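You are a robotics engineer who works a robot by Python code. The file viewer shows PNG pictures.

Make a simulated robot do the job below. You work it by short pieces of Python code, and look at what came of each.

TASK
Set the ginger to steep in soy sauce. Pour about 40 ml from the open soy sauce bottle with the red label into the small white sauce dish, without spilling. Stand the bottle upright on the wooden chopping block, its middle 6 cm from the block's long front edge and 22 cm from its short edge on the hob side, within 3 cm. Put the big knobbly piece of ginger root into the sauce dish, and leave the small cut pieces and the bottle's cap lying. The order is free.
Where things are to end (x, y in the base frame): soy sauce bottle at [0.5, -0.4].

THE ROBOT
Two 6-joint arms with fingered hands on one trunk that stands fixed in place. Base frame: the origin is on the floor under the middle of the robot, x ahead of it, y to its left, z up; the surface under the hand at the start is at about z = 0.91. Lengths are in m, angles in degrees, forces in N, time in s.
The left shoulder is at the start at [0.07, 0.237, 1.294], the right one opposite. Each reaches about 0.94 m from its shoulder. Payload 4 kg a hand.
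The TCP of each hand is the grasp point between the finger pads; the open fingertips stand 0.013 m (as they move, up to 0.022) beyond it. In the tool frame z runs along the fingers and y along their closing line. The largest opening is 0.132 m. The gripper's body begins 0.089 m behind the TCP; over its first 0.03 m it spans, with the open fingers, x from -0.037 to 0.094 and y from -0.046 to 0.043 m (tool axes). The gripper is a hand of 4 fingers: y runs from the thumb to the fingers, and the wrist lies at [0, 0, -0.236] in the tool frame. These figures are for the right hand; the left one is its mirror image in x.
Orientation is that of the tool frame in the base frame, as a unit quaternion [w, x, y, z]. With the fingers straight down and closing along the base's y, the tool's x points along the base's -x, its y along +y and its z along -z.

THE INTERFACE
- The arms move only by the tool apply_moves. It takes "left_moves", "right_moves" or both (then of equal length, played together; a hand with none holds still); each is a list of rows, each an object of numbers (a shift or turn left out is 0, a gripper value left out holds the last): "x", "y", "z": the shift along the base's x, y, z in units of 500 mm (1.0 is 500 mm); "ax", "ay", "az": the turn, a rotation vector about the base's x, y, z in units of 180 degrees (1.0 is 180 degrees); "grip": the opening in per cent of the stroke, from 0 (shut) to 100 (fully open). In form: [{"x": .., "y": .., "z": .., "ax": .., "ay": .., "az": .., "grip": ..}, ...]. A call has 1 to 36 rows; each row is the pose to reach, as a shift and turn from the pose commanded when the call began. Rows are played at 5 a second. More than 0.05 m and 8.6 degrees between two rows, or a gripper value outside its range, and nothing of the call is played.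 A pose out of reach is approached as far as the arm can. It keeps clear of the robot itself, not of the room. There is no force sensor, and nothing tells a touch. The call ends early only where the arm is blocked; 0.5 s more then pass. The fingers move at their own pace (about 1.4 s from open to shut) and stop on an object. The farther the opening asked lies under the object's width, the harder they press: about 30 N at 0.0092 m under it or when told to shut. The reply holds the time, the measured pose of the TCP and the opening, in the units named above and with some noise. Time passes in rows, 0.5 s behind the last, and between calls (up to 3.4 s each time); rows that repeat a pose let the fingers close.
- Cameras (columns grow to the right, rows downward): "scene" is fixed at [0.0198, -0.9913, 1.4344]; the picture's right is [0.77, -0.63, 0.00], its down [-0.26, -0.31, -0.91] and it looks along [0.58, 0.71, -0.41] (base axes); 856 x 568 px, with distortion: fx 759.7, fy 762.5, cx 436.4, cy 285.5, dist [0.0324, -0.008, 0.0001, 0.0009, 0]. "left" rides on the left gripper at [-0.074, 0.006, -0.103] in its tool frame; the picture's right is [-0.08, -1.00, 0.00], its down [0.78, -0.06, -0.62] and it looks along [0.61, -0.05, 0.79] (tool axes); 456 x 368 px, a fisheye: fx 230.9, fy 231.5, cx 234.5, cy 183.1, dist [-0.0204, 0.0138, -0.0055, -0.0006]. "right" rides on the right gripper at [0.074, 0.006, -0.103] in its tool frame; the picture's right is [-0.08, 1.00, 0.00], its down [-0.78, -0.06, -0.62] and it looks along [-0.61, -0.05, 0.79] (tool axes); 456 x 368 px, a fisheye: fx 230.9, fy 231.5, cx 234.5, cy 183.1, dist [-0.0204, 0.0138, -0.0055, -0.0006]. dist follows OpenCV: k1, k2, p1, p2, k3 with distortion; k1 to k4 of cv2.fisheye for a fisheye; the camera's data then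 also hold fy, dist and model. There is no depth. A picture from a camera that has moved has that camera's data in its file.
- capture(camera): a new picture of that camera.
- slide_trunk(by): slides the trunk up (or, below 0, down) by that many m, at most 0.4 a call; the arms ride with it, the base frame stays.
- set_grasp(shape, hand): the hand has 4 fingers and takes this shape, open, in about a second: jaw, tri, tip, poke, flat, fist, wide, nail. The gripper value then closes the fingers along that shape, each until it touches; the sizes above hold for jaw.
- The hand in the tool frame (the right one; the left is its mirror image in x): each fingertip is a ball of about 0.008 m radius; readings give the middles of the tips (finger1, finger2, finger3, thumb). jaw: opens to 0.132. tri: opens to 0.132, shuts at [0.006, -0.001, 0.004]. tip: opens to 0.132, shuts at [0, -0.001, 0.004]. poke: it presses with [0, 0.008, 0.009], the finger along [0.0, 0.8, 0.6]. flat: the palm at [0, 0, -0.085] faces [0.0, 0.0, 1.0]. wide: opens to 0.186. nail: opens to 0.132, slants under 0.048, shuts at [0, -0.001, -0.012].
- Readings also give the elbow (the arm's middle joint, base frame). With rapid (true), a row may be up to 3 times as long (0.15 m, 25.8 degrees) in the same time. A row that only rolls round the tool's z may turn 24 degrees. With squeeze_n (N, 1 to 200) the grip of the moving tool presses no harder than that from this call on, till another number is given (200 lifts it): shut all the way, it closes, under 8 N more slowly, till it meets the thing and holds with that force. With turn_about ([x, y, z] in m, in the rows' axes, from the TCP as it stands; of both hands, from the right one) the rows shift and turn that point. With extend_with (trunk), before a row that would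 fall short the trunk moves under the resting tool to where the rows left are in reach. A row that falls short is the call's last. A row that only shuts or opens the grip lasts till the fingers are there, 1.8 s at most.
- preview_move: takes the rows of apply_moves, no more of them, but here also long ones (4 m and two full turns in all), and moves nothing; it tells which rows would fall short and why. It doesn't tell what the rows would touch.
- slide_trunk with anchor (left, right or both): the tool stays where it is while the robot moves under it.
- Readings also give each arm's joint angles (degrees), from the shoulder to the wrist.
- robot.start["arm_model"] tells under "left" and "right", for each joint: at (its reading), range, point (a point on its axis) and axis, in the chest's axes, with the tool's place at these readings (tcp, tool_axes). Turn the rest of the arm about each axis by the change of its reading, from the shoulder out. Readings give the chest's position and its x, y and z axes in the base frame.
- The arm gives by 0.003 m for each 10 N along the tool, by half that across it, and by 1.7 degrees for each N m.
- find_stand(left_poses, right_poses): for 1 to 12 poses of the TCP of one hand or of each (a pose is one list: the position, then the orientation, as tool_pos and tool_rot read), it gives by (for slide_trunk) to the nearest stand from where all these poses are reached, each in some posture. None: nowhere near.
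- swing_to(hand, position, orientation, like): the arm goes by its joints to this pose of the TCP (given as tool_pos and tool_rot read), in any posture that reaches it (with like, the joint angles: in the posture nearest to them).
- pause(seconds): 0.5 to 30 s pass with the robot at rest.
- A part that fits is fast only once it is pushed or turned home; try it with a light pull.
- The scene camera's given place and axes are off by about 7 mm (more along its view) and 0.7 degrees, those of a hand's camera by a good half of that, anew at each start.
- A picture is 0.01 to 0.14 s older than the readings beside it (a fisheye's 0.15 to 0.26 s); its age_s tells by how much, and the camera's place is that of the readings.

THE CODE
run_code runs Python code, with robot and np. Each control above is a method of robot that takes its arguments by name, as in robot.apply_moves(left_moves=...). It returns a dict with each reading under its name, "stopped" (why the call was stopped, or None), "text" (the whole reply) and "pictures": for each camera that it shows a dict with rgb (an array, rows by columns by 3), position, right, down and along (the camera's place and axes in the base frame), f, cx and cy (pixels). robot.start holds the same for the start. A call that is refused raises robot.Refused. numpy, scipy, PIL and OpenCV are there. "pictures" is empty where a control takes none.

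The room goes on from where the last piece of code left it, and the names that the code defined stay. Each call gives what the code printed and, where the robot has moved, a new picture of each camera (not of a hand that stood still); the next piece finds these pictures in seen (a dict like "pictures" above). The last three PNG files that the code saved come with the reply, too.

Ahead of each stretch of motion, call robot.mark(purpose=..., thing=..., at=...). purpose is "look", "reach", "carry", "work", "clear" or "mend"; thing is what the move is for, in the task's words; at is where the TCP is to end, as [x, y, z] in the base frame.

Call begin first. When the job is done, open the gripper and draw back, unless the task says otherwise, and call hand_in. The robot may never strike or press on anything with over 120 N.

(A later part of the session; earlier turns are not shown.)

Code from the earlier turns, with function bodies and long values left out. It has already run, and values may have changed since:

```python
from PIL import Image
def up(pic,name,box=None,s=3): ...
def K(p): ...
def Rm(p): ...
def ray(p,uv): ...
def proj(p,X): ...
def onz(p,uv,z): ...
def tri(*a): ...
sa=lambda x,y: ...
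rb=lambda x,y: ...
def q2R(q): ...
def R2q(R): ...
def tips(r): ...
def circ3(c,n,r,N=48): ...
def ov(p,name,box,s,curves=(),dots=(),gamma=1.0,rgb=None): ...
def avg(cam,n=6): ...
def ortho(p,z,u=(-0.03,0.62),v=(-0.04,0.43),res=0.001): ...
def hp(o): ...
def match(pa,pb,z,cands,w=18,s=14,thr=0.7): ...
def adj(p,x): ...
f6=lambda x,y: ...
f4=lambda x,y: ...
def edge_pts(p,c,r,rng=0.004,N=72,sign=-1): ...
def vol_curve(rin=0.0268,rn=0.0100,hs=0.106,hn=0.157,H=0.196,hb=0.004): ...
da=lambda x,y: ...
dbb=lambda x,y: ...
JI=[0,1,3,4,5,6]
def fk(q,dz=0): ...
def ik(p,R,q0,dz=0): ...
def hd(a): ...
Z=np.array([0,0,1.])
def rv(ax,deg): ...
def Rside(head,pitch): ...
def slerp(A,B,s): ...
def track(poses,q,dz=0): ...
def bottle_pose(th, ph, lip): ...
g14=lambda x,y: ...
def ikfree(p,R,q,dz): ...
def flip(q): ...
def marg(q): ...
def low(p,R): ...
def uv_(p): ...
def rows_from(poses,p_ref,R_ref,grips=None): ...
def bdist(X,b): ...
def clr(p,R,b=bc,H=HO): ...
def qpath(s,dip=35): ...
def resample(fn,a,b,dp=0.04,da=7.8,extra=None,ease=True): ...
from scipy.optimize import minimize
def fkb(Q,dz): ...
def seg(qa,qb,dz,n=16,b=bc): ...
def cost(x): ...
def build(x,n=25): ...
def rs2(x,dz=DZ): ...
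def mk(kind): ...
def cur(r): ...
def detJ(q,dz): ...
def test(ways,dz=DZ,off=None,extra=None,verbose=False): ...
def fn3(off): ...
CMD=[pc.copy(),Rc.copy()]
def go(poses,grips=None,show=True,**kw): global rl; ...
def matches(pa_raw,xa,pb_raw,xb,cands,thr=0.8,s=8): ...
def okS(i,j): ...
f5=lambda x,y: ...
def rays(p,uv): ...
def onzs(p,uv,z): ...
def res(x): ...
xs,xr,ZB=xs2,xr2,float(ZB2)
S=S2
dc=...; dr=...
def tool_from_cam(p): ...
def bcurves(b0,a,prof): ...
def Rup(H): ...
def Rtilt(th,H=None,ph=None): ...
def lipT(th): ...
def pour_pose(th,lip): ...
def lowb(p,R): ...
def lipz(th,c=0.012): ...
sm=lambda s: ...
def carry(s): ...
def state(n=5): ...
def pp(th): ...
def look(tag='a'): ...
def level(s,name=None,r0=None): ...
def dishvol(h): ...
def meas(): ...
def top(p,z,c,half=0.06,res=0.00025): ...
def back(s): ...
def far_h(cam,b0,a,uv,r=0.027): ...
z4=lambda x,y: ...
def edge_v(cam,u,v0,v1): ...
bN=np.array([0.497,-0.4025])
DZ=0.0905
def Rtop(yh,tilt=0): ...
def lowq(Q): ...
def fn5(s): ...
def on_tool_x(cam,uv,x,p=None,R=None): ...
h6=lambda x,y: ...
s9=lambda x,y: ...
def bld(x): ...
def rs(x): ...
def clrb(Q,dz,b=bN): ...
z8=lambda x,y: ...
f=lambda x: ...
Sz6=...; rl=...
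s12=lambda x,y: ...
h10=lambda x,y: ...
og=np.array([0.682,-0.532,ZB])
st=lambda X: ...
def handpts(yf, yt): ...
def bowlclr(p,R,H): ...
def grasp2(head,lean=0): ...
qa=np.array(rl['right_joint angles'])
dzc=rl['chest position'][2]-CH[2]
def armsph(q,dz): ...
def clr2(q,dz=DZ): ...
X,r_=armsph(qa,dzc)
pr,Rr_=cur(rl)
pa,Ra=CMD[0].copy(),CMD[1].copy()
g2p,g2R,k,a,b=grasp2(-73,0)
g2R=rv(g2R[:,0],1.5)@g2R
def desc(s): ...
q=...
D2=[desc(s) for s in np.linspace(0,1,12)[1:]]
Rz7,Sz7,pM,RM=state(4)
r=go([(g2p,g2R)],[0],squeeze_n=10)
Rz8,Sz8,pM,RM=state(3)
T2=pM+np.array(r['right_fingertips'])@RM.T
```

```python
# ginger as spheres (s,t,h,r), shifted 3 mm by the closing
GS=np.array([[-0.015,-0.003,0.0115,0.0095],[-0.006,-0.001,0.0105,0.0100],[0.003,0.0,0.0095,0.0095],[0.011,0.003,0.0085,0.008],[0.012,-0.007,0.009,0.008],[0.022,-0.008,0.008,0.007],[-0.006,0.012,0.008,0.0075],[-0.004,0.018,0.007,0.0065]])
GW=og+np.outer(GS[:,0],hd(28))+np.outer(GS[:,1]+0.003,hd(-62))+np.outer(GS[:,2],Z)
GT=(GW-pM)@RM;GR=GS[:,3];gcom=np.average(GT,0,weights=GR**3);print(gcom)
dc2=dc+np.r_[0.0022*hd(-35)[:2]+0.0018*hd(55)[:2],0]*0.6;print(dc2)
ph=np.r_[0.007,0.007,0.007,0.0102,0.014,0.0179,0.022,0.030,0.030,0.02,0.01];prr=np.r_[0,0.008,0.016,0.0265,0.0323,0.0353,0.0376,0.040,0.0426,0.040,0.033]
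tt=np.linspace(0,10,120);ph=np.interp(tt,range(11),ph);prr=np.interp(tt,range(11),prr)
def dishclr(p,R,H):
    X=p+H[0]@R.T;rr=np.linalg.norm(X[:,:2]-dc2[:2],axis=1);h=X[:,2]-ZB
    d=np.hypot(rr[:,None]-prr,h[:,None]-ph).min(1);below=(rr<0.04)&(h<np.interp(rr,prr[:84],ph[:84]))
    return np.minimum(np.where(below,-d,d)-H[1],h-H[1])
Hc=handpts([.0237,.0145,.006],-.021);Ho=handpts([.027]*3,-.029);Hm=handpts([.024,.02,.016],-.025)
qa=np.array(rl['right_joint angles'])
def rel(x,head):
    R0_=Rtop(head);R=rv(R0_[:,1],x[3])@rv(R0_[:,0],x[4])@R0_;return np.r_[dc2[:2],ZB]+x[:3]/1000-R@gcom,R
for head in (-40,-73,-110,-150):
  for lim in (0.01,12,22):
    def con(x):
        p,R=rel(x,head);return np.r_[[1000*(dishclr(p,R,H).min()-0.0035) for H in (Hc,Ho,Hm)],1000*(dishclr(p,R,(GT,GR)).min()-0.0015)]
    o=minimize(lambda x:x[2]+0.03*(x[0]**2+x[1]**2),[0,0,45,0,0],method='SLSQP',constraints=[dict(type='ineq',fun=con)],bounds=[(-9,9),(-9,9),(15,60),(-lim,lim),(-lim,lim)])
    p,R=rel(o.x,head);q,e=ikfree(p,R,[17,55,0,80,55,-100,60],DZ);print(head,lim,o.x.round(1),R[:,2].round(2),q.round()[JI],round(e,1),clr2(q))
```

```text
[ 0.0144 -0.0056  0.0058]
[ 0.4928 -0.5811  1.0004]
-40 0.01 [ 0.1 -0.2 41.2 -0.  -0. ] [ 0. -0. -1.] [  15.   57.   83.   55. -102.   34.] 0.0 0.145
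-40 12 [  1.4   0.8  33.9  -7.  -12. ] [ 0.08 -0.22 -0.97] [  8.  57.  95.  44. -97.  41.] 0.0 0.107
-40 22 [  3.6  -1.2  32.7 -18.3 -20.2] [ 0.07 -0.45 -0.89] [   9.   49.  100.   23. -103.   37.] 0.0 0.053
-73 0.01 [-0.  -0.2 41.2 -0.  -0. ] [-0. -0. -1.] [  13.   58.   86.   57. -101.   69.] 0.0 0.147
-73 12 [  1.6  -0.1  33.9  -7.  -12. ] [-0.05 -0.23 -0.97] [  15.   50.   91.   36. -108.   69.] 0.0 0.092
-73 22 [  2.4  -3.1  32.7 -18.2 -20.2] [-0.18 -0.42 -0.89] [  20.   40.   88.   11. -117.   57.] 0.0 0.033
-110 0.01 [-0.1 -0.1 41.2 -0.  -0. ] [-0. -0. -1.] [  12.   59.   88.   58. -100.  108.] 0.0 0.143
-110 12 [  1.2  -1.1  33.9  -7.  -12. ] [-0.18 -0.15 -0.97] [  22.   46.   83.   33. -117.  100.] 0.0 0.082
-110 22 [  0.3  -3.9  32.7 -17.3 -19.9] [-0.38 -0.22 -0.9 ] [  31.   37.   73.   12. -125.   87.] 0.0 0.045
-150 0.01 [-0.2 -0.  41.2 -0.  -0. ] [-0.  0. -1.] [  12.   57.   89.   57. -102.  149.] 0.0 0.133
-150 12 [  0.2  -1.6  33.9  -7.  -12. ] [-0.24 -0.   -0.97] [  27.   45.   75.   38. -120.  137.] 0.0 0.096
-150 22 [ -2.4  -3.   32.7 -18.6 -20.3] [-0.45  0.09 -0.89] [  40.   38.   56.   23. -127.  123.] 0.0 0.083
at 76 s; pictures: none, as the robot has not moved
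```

```python
xrel=np.array([1.4,0.8,33.9,-7,-12]);prel,Rrel=rel(xrel,-42);phov=prel+Z*0.022
pa,Ra=CMD[0].copy(),CMD[1].copy()
def car2(s):
    m=sm(s);z=sm(s/0.62)
    p=pa+(phov-pa)*np.array([m,m,z])+np.array([0,-0.028,0])*np.sin(np.pi*m)**1.0
    return p,slerp(Ra,Rrel,sm((s-0.35)/0.65))
C3=[car2(s) for s in np.linspace(0,1,15)[1:]]
q=qa;okk=True
for p,R in C3:
    q,e=ikfree(p,R,q,DZ);v=(clr2(q),round(bowlclr(p,R,Hc),3),round(bowlclr(p,R,(GT,GR)),3),round(dishclr(p,R,Hc).min(),3),round(dishclr(p,R,(GT,GR)).min(),3));print(p.round(3),q.round()[JI],round(e,1),[float(x) for x in v])
    okk&=v[0]>0.027 and v[1]>0.005 and v[2]>0.003
tx=robot.preview_move(right_moves=rows_from(C3,*CMD))['text'].split('\n')[0];print(tx,okk)
```

```text
[ 0.669 -0.545  0.989] [ 60.  28.  28.  15. -92.  49.] 0.0 [0.033, 0.016, 0.009, 0.004, 0.003]
[ 0.661 -0.551  0.993] [ 57.  29.  32.  16. -94.  49.] 0.0 [0.035, 0.024, 0.014, 0.009, 0.008]
[ 0.65  -0.559  1.   ] [ 54.  30.  38.  18. -97.  49.] 0.0 [0.042, 0.038, 0.022, 0.015, 0.014]
[ 0.635 -0.569  1.008] [  51.   33.   44.   21. -100.   50.] 0.0 [0.054, 0.055, 0.035, 0.023, 0.022]
[ 0.618 -0.58   1.016] [  48.   35.   49.   24. -103.   51.] 0.0 [0.069, 0.073, 0.051, 0.032, 0.031]
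[ 0.599 -0.589  1.024] [  44.   38.   55.   28. -105.   51.] 0.0 [0.084, 0.091, 0.071, 0.04, 0.038]
[ 0.58  -0.596  1.03 ] [  40.   41.   62.   31. -107.   50.] 0.0 [0.096, 0.109, 0.091, 0.032, 0.04]
[ 0.56  -0.6    1.034] [  34.   43.   69.   34. -107.   49.] 0.0 [0.105, 0.125, 0.112, 0.024, 0.028]
[ 0.542 -0.601  1.035] [  29.   46.   76.   37. -107.   47.] 0.0 [0.111, 0.138, 0.131, 0.02, 0.021]
[ 0.525 -0.6    1.035] [  23.   50.   82.   40. -106.   46.] 0.0 [0.113, 0.148, 0.149, 0.023, 0.017]
[ 0.51  -0.597  1.035] [  18.   53.   88.   42. -104.   45.] 0.0 [0.115, 0.156, 0.165, 0.023, 0.015]
[ 0.498 -0.595  1.035] [  14.   56.   92.   44. -102.   44.] 0.0 [0.119, 0.163, 0.178, 0.023, 0.017]
[ 0.491 -0.594  1.035] [  11.   58.   95.   46. -100.   44.] 0.0 [0.119, 0.167, 0.186, 0.024, 0.018]
[ 0.488 -0.593  1.035] [  9.  59.  96.  46. -99.  44.] 0.0 [0.118, 0.169, 0.188, 0.024, 0.018]
every row is in reach True
at 76 s; pictures: scene
```

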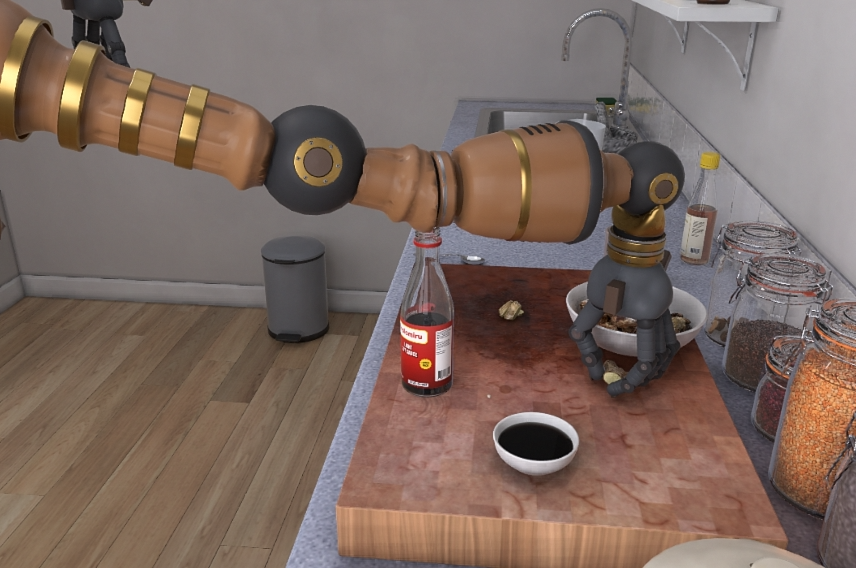

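```python
C3a=[car2(s) for s in (0.06,0.13,0.2,0.27,0.34,0.40,0.445,0.465)]
robot.mark(purpose='carry',thing='big knobbly piece of ginger root to the sauce dish',at=[float(v) for v in prel])
r=go(C3a);print(r['right_fingertips'])
Rz9,Sz9,pM,RM=state(3);print(pM)
GWn=pM+GT@RM.T
ov(Rz9,'a.png',(150,80,330,230),7,[circ3(c,c-Rz9['position'],r_) for c,r_ in zip(GWn,GR)],[],0.7)
ov(Sz9,'b.png',(520,320,660,430),8,[circ3(c,c-S['position'],r_) for c,r_ in zip(GWn,GR)],[],0.7)
```

```text
t 78.5 stopped None pos [ 0.5891 -0.5948  1.0258] err [-0.0004 -0.0016 -0.0016] [0.23 0.17 0.31] grip 0.02 q [42.2, 39.3, 0.0, 57.8, 29.3, -105.9, 49.7] chest z 1.3824
[[0.0225, 0.0232, 0.0056], [-0.0007, 0.0145, 0.0061], [-0.0223, 0.0029, 0.0031], [0.0, -0.0208, 0.0026]]
[ 0.5896 -0.5956  1.0265]
at 79 s; pictures: scene, right, a.png, b.png
```

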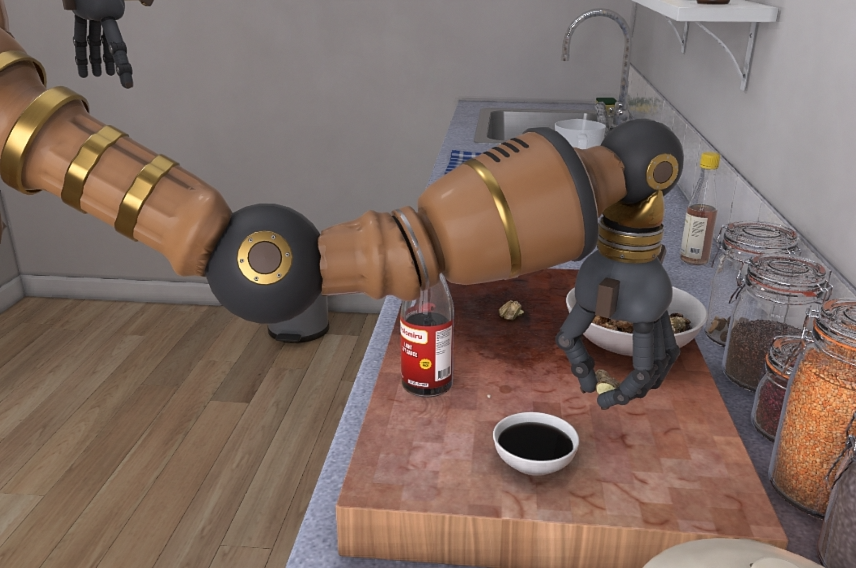

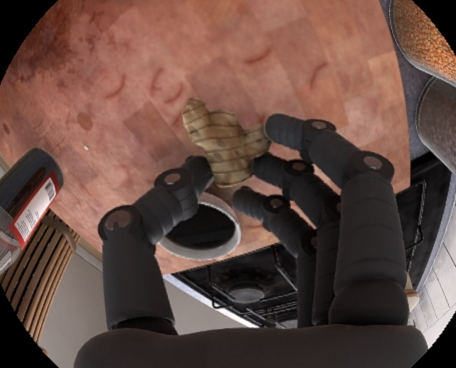

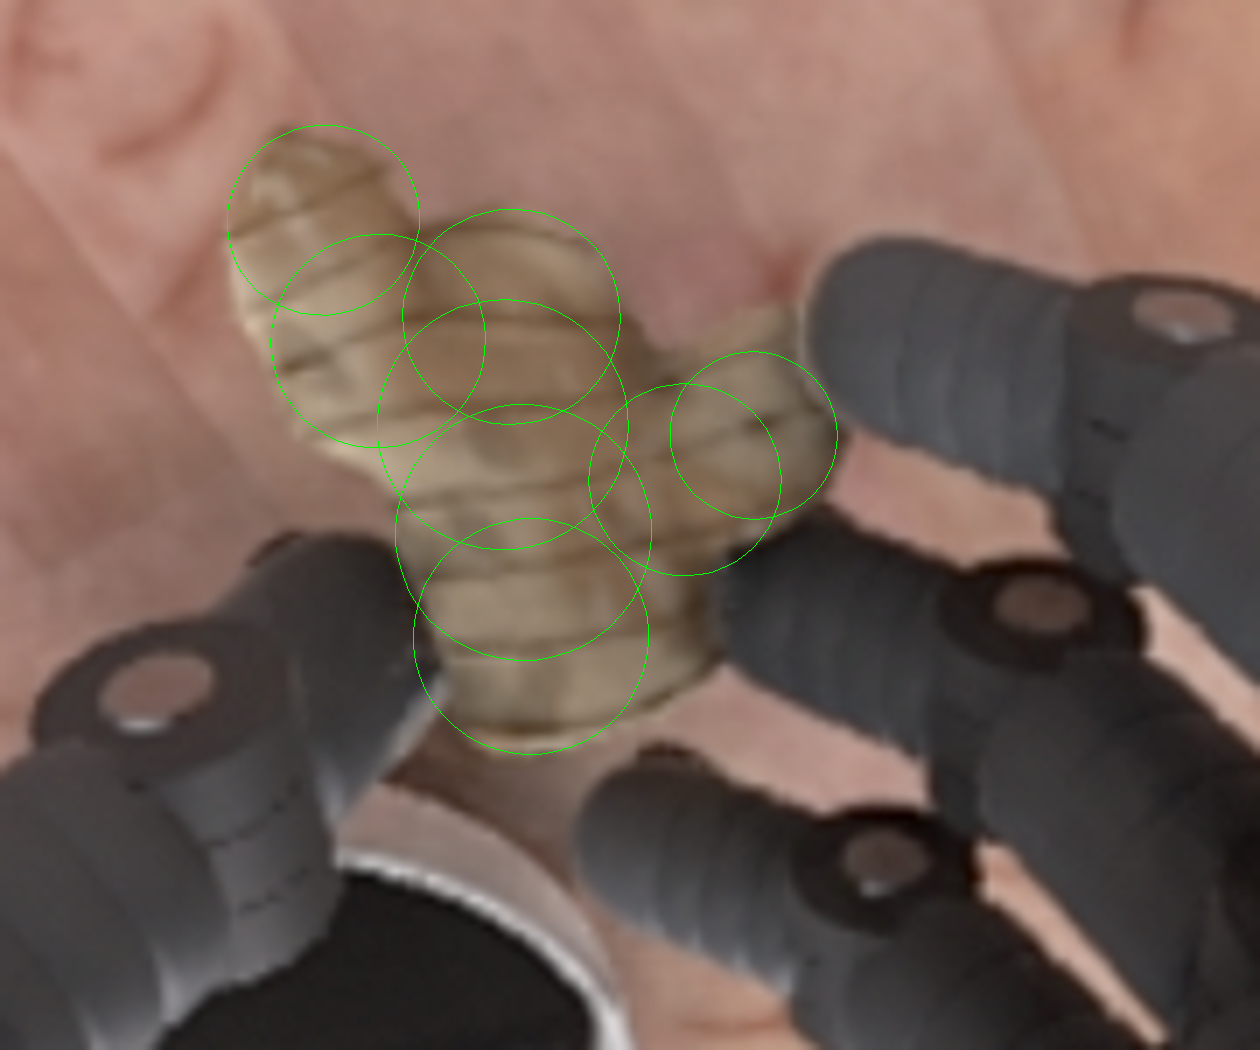

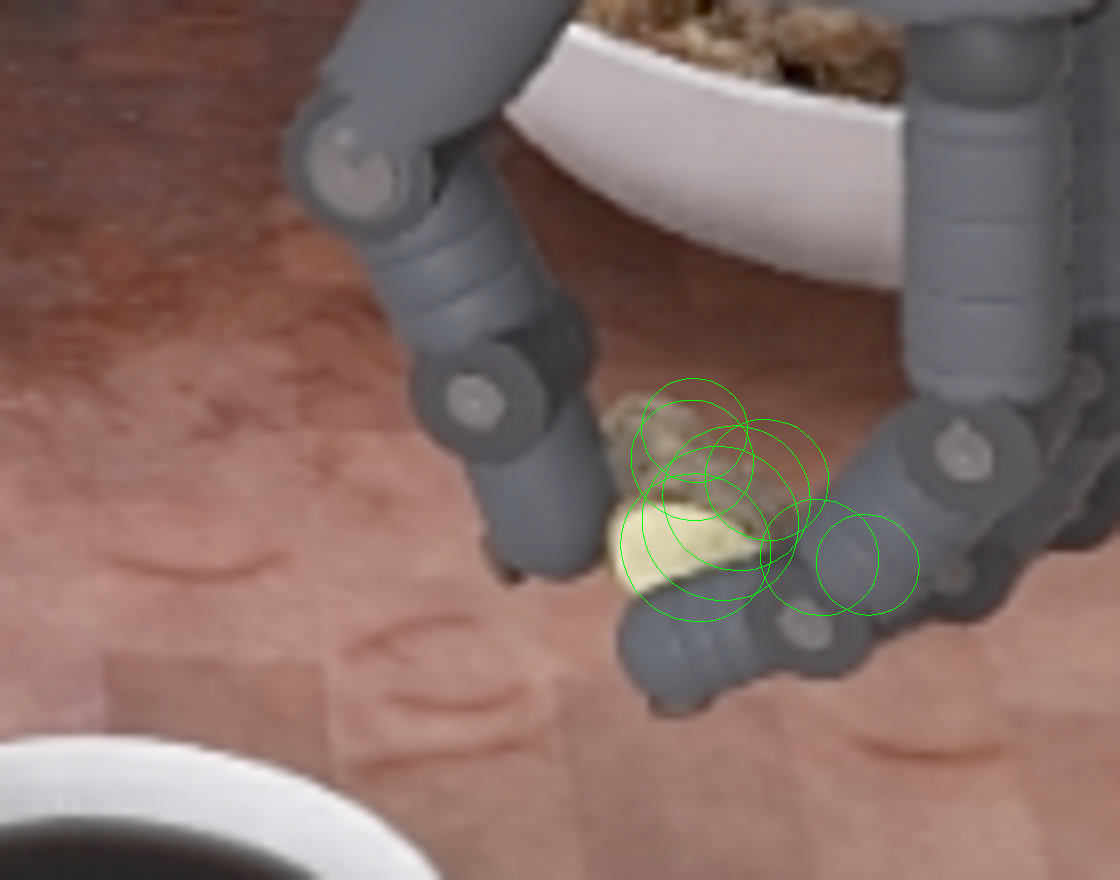

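```python
off=CMD[0]-(pM+cur(rl)[0])/2;print(off)
prel2=prel+Z*0.0015+off*0.5
C3b=[(p+off*0.5,R) for p,R in [car2(s) for s in (0.49,0.54,0.61,0.68,0.75,0.82)]]
pl,Rl=C3b[-1]
C3b+=[(np.r_[pl[:2]+(prel2[:2]-pl[:2])*a,prel2[2]+b],slerp(Rl,Rrel,a)) for a,b in ((0.6,0.018),(0.92,0.012),(1,0.006),(1,0.002),(1,0))]
for p,R in C3b: print(p.round(3),round(dishclr(p,R,Hc).min(),4),round(dishclr(p,R,(GT,GR)).min(),4))
r=go(C3b);print(r['right_fingertips'])
Rz10,Sz10,pM,RM=state(3);print(pM,prel,'clr',[round(dishclr(pM,RM,H).min(),4) for H in (Hc,Hm,Ho,(GT,GR))])
ov(Rz10,'a.png',(130,50,340,250),6,[circ3(dc2,Z,dr)],[dc2],0.7)
ov(Sz10,'b.png',(470,360,610,490),8,[],[],0.7)
```

```text
[0.0002 0.002  0.0012]
[ 0.583 -0.594  1.03 ] 0.0328 0.0422
[ 0.569 -0.598  1.033] 0.028 0.0332
[ 0.55  -0.6    1.035] 0.0211 0.024
[ 0.533 -0.599  1.035] 0.0221 0.0193
[ 0.517 -0.598  1.035] 0.0236 0.0158
[ 0.504 -0.595  1.035] 0.024 0.0159
[ 0.495 -0.593  1.033] 0.0213 0.0156
[ 0.49  -0.592  1.027] 0.0166 0.012
[ 0.488 -0.592  1.021] 0.0116 0.0091
[ 0.488 -0.592  1.017] 0.0077 0.0079
[ 0.488 -0.592  1.015] 0.0058 0.0074
t 81.9 stopped None pos [ 0.4885 -0.5927  1.0137] err [ 0.0001 -0.0006 -0.0013] [-0.13  0.3  -0.14] grip 0.0197 q [9.0, 56.4, 0.0, 94.6, 43.5, -98.1, 42.9] chest z 1.3824
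[[0.0225, 0.0232, 0.0056], [-0.0007, 0.0145, 0.0061], [-0.0223, 0.0029, 0.0031], [0.0, -0.0208, 0.0026]]
[ 0.4886 -0.5916  1.0154] [ 0.4883 -0.5931  1.0129] clr [np.float64(0.0064), np.float64(0.0068), np.float64(0.0048), np.float64(0.007)]
at 82 s; pictures: scene, right, a.png, b.png
```

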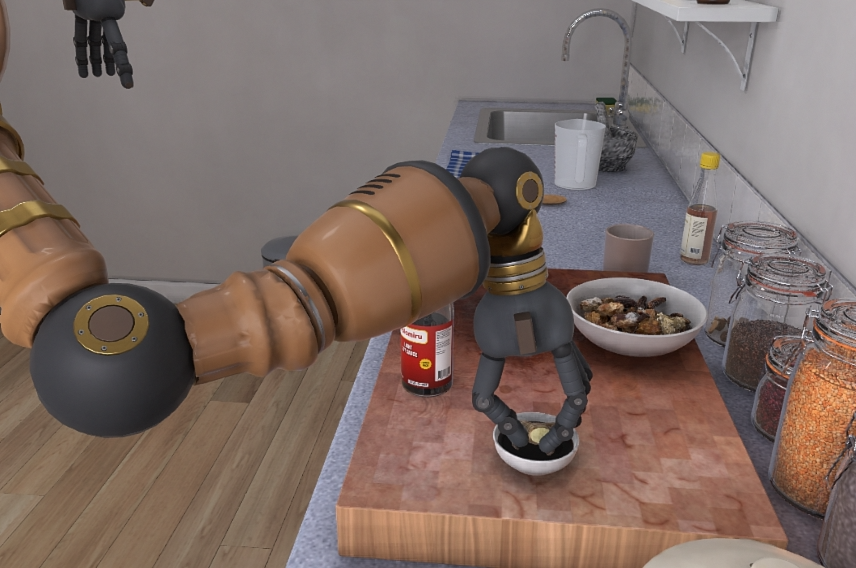

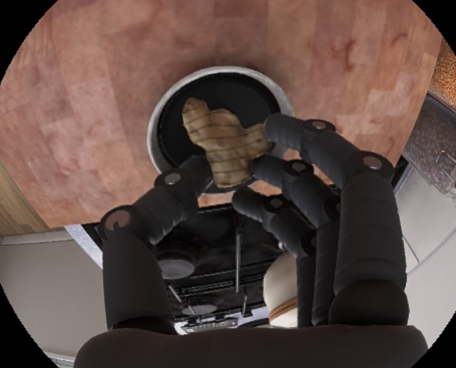

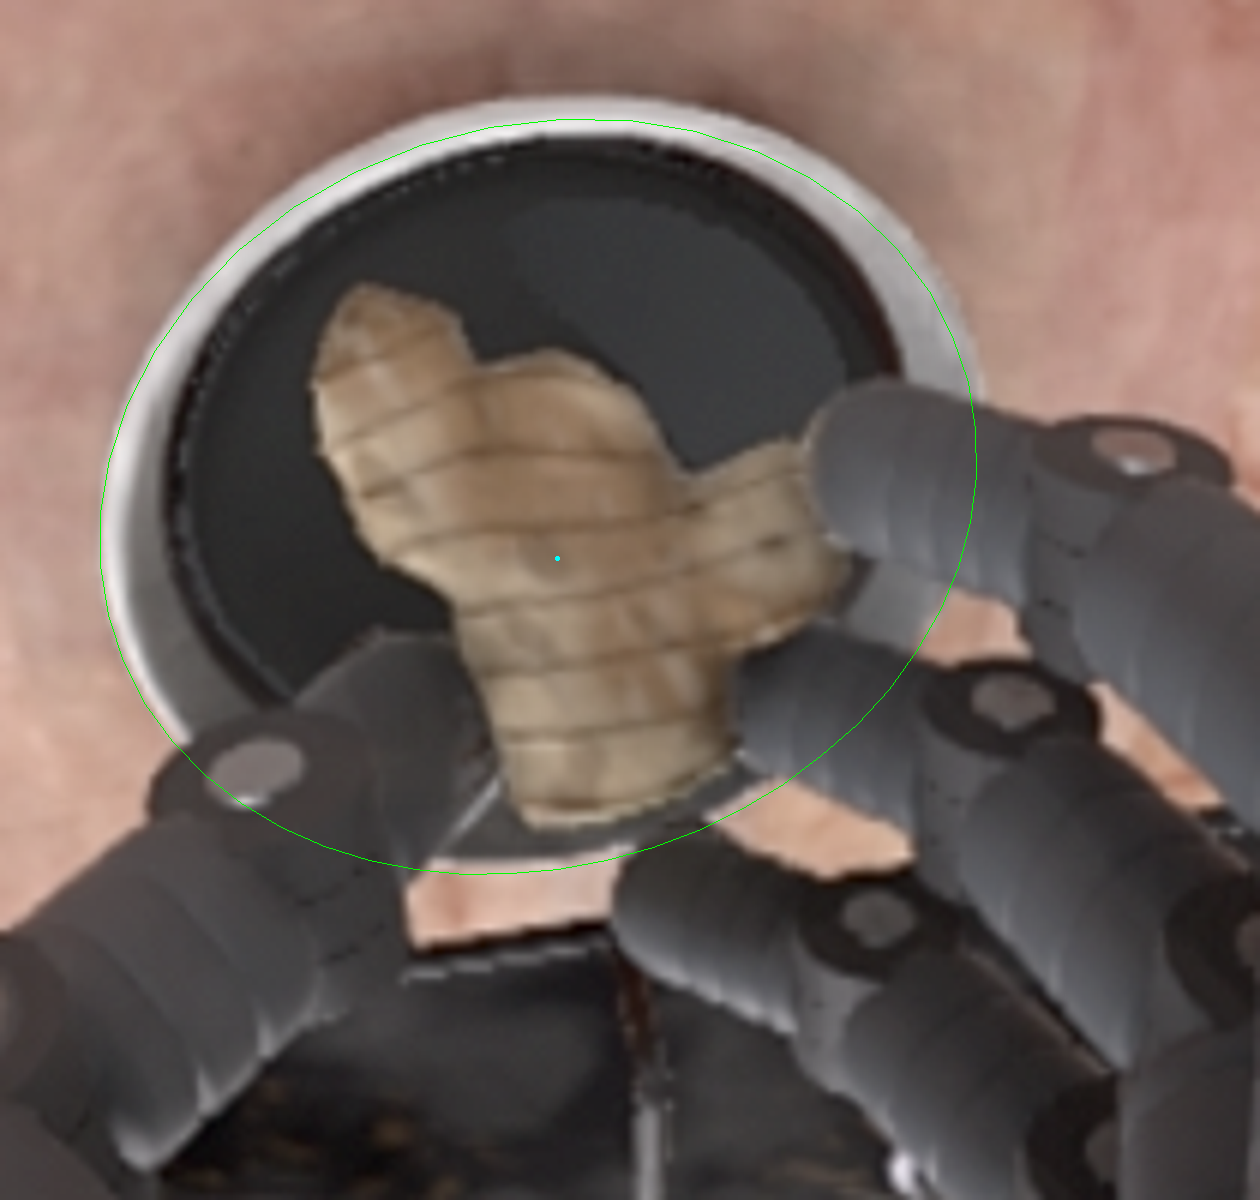

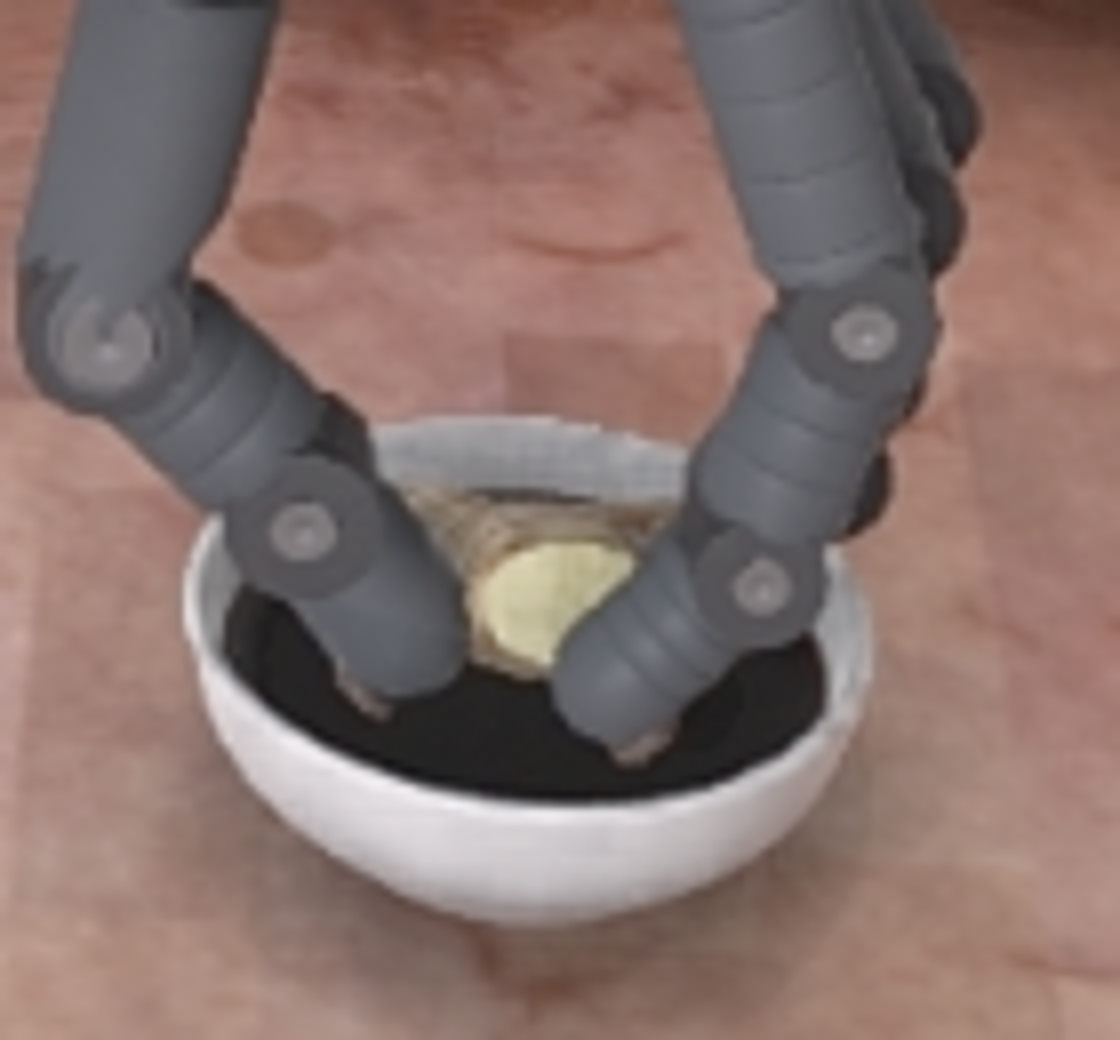

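```python
p_,R_=CMD[0]-Z*0.002,CMD[1].copy()
robot.mark(purpose='clear',thing='big knobbly piece of ginger root (let go in the sauce dish)',at=[float(v) for v in p_])
r=go([(p_,R_),(p_,R_)],[None,29]);print(r['right_fingertips'])
Rz11,Sz11,pM,RM=state(2)
ov(Rz11,'a.png',(130,50,340,250),6,[],[],0.7)
ov(Sz11,'b.png',(470,360,610,490),8,[],[],0.7)
```

```text
t 84.1 stopped None pos [ 0.4894 -0.5913  1.0106] err [ 0.001   0.0008 -0.0024] [-0.04  0.35 -0.09] grip 0.0375 q [9.4, 55.6, 0.0, 94.2, 42.7, -98.2, 42.4] chest z 1.3824
[[0.0226, 0.0268, 0.0044], [-0.0002, 0.0279, 0.0064], [-0.0236, 0.0271, 0.0048], [0.0001, -0.0291, 0.0036]]
at 84 s; pictures: scene, right, a.png, b.png
```

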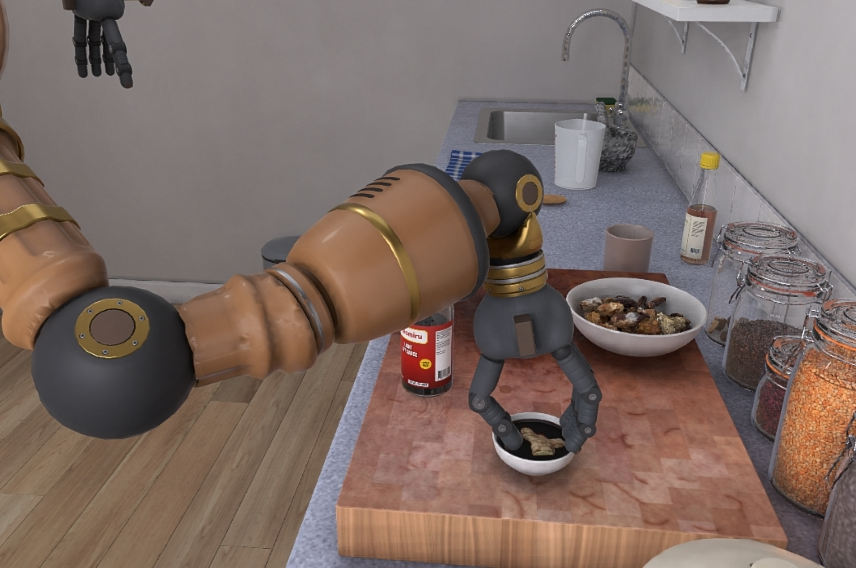

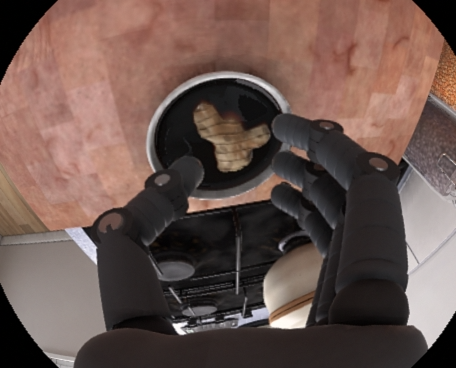

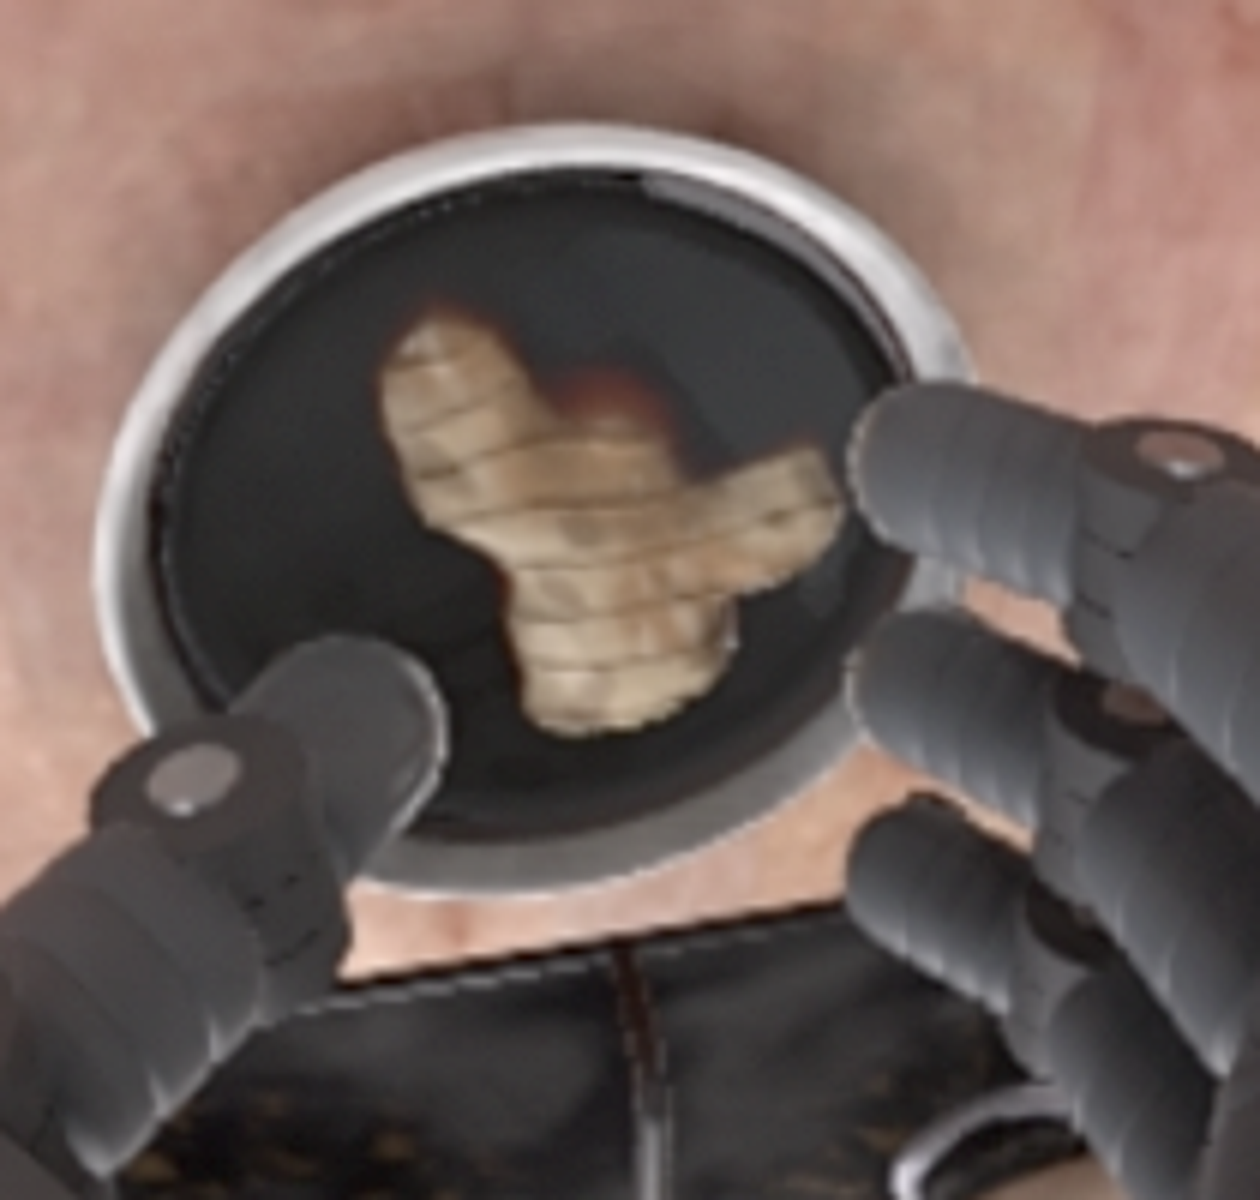

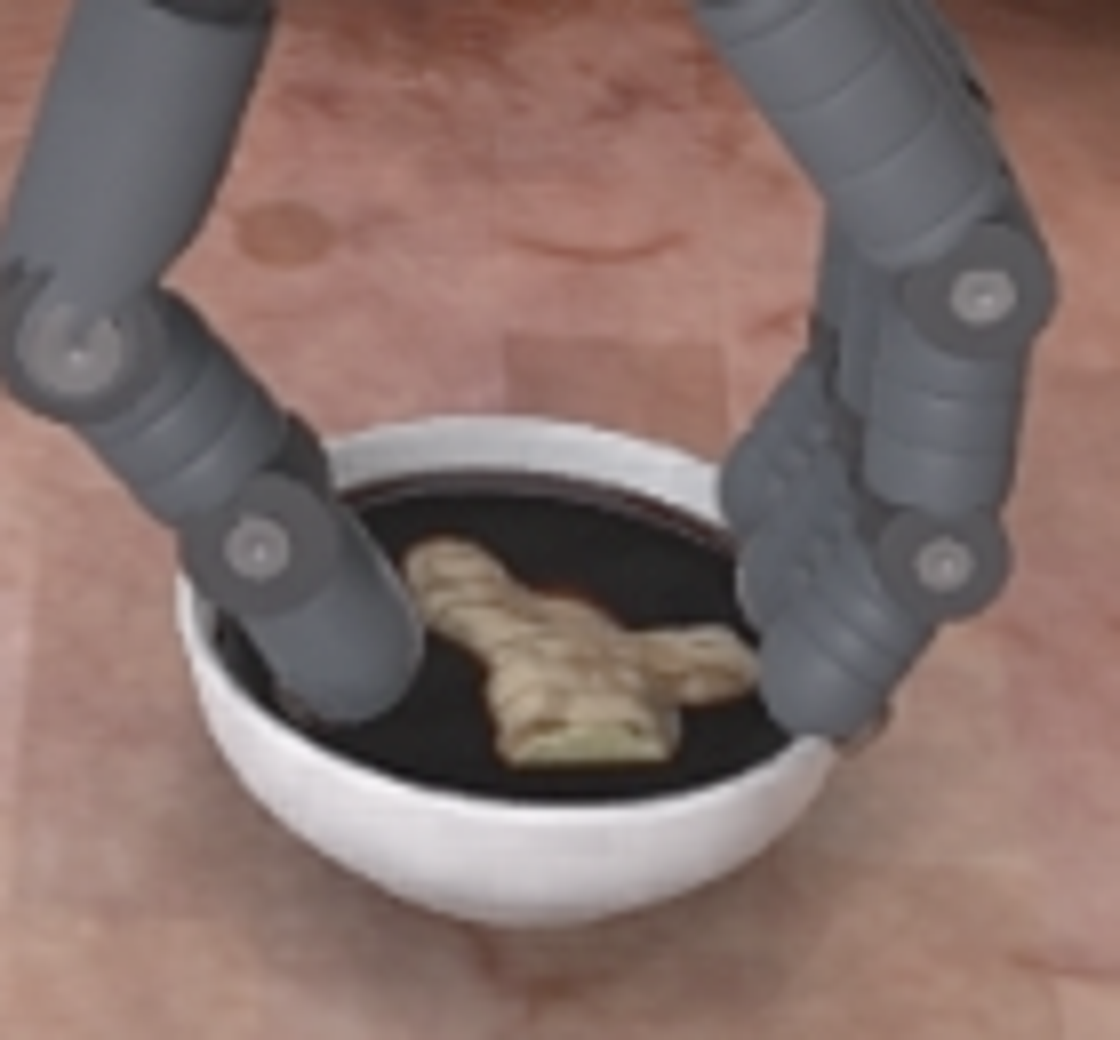

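```python
pa,Ra=CMD[0].copy(),CMD[1].copy();pend=np.array([0.50,-0.61,1.17]);Rend=rv(np.cross(Z,hd(-20)),-13)@Ra
E_=[(pa+(pend-pa)*np.array([m,m,z]),slerp(Ra,Rend,m)) for z,m in ((0.03,0),(0.11,0),(0.26,0.1),(0.45,0.3),(0.65,0.55),(0.83,0.8),(0.95,0.95),(1,1))]
q=np.array(rl['right_joint angles']);cs=[]
for p,R in E_:
    q,e=ikfree(p,R,q,DZ);cs.append(clr2(q))
print(q.round(),cs,Rend[:,2])
tx=robot.preview_move(right_moves=rows_from(E_,*CMD))['text'].split('\n')[0];print(tx)
if tx.startswith('every') and min(cs)>0.04:
    robot.mark(purpose='clear',thing='sauce dish with the ginger',at=[float(v) for v in pend])
    r=go(E_,[29,29,50,75,100,100,100,100],squeeze_n=200)
    Rf,Sf,pM,RM=state(5)
    ov(Sf,'a.png',(330,210,720,520),3.6,bcurves(np.r_[0.5,-0.4,ZB],Z,[(0.001,0.027),(0.198,0.0125)])+[circ3(dc,Z,dr)],[],0.8)
    ov(S,'b.png',(330,210,720,520),3.6,[],[],0.8)
    of,_=ortho(Rf,ZB);Image.fromarray(of).resize((1300,940),Image.BICUBIC).save('c.png')
```

```text
[  3.  88.   0. 106.  67. -82.  59.] [0.107, 0.115, 0.13, 0.151, 0.175, 0.196, 0.209, 0.215] [ 0.2764 -0.3011 -0.9127]
right hand would fall short: row 7, 8 (row 7: the arm can't take that pose from this posture; short by 0.004 m and 0.0 degrees; the last pose is in reach with the trunk moved by -0.1 m; with extend_with the robot looks for a place from which the rows are in reach)
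at 84 s; pictures: scene
```

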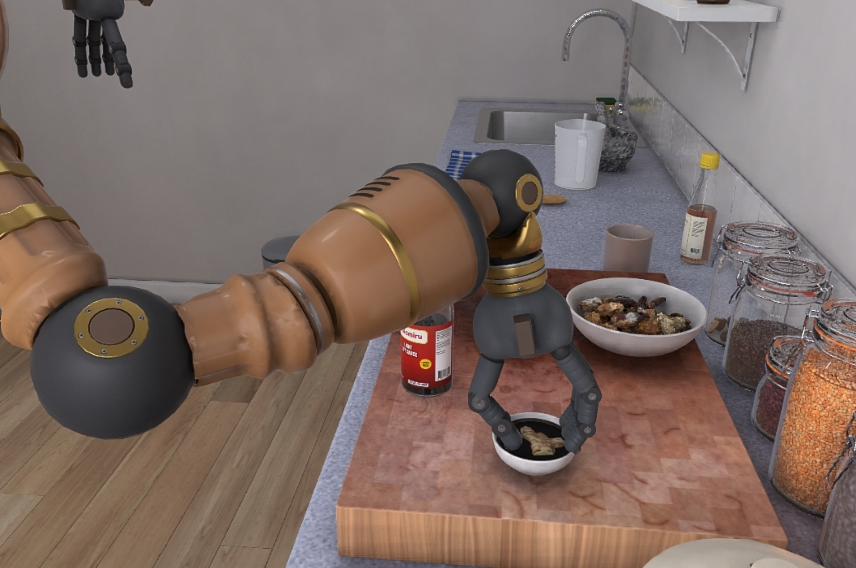

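```python
pend=np.array([0.535,-0.60,1.17]);Rend=rv(np.cross(Z,hd(-20)),-9)@Ra
E_=[(pa+(pend-pa)*np.array([m,m,z]),slerp(Ra,Rend,m)) for z,m in ((0.03,0),(0.11,0),(0.26,0.1),(0.45,0.3),(0.65,0.55),(0.83,0.8),(0.95,0.95),(1,1))]
q=np.array(rl['right_joint angles']);cs=[]
for p,R in E_:
    q,e=ikfree(p,R,q,DZ);cs.append(clr2(q))
print(q.round(),cs,Rend[:,2])
tx=robot.preview_move(right_moves=rows_from(E_,*CMD))['text'].split('\n')[0];print(tx)
if tx.startswith('every') and min(cs)>0.04:
    robot.mark(purpose='clear',thing='sauce dish with the ginger',at=[float(v) for v in pend])
    r=go(E_,[29,29,50,75,100,100,100,100],squeeze_n=200)
    Rf,Sf,pM,RM=state(5)
    ov(Sf,'a.png',(330,210,720,520),3.6,bcurves(np.r_[0.5,-0.4,ZB],Z,[(0.001,0.027),(0.198,0.0125)])+[circ3(dc,Z,dr)],[],0.8)
    ov(S,'b.png',(330,210,720,520),3.6,[],[],0.8)
    of,_=ortho(Rf,ZB);Image.fromarray(of).resize((1300,940),Image.BICUBIC).save('c.png')
```

```text
[  26.   60.    0.   98.   44. -108.   42.] [0.107, 0.115, 0.128, 0.142, 0.155, 0.167, 0.175, 0.179] [ 0.2157 -0.279  -0.9357]
every row is in reach
t 86.5 stopped None pos [ 0.5334 -0.601   1.1667] err [-0.0016 -0.001  -0.0033] [-0.07  0.18 -0.04] grip 0.1314 q [25.6, 59.9, 0.0, 97.5, 44.5, -107.7, 42.0] chest z 1.3824
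at 86 s; pictures: scene, right, a.png, b.png, c.png
```

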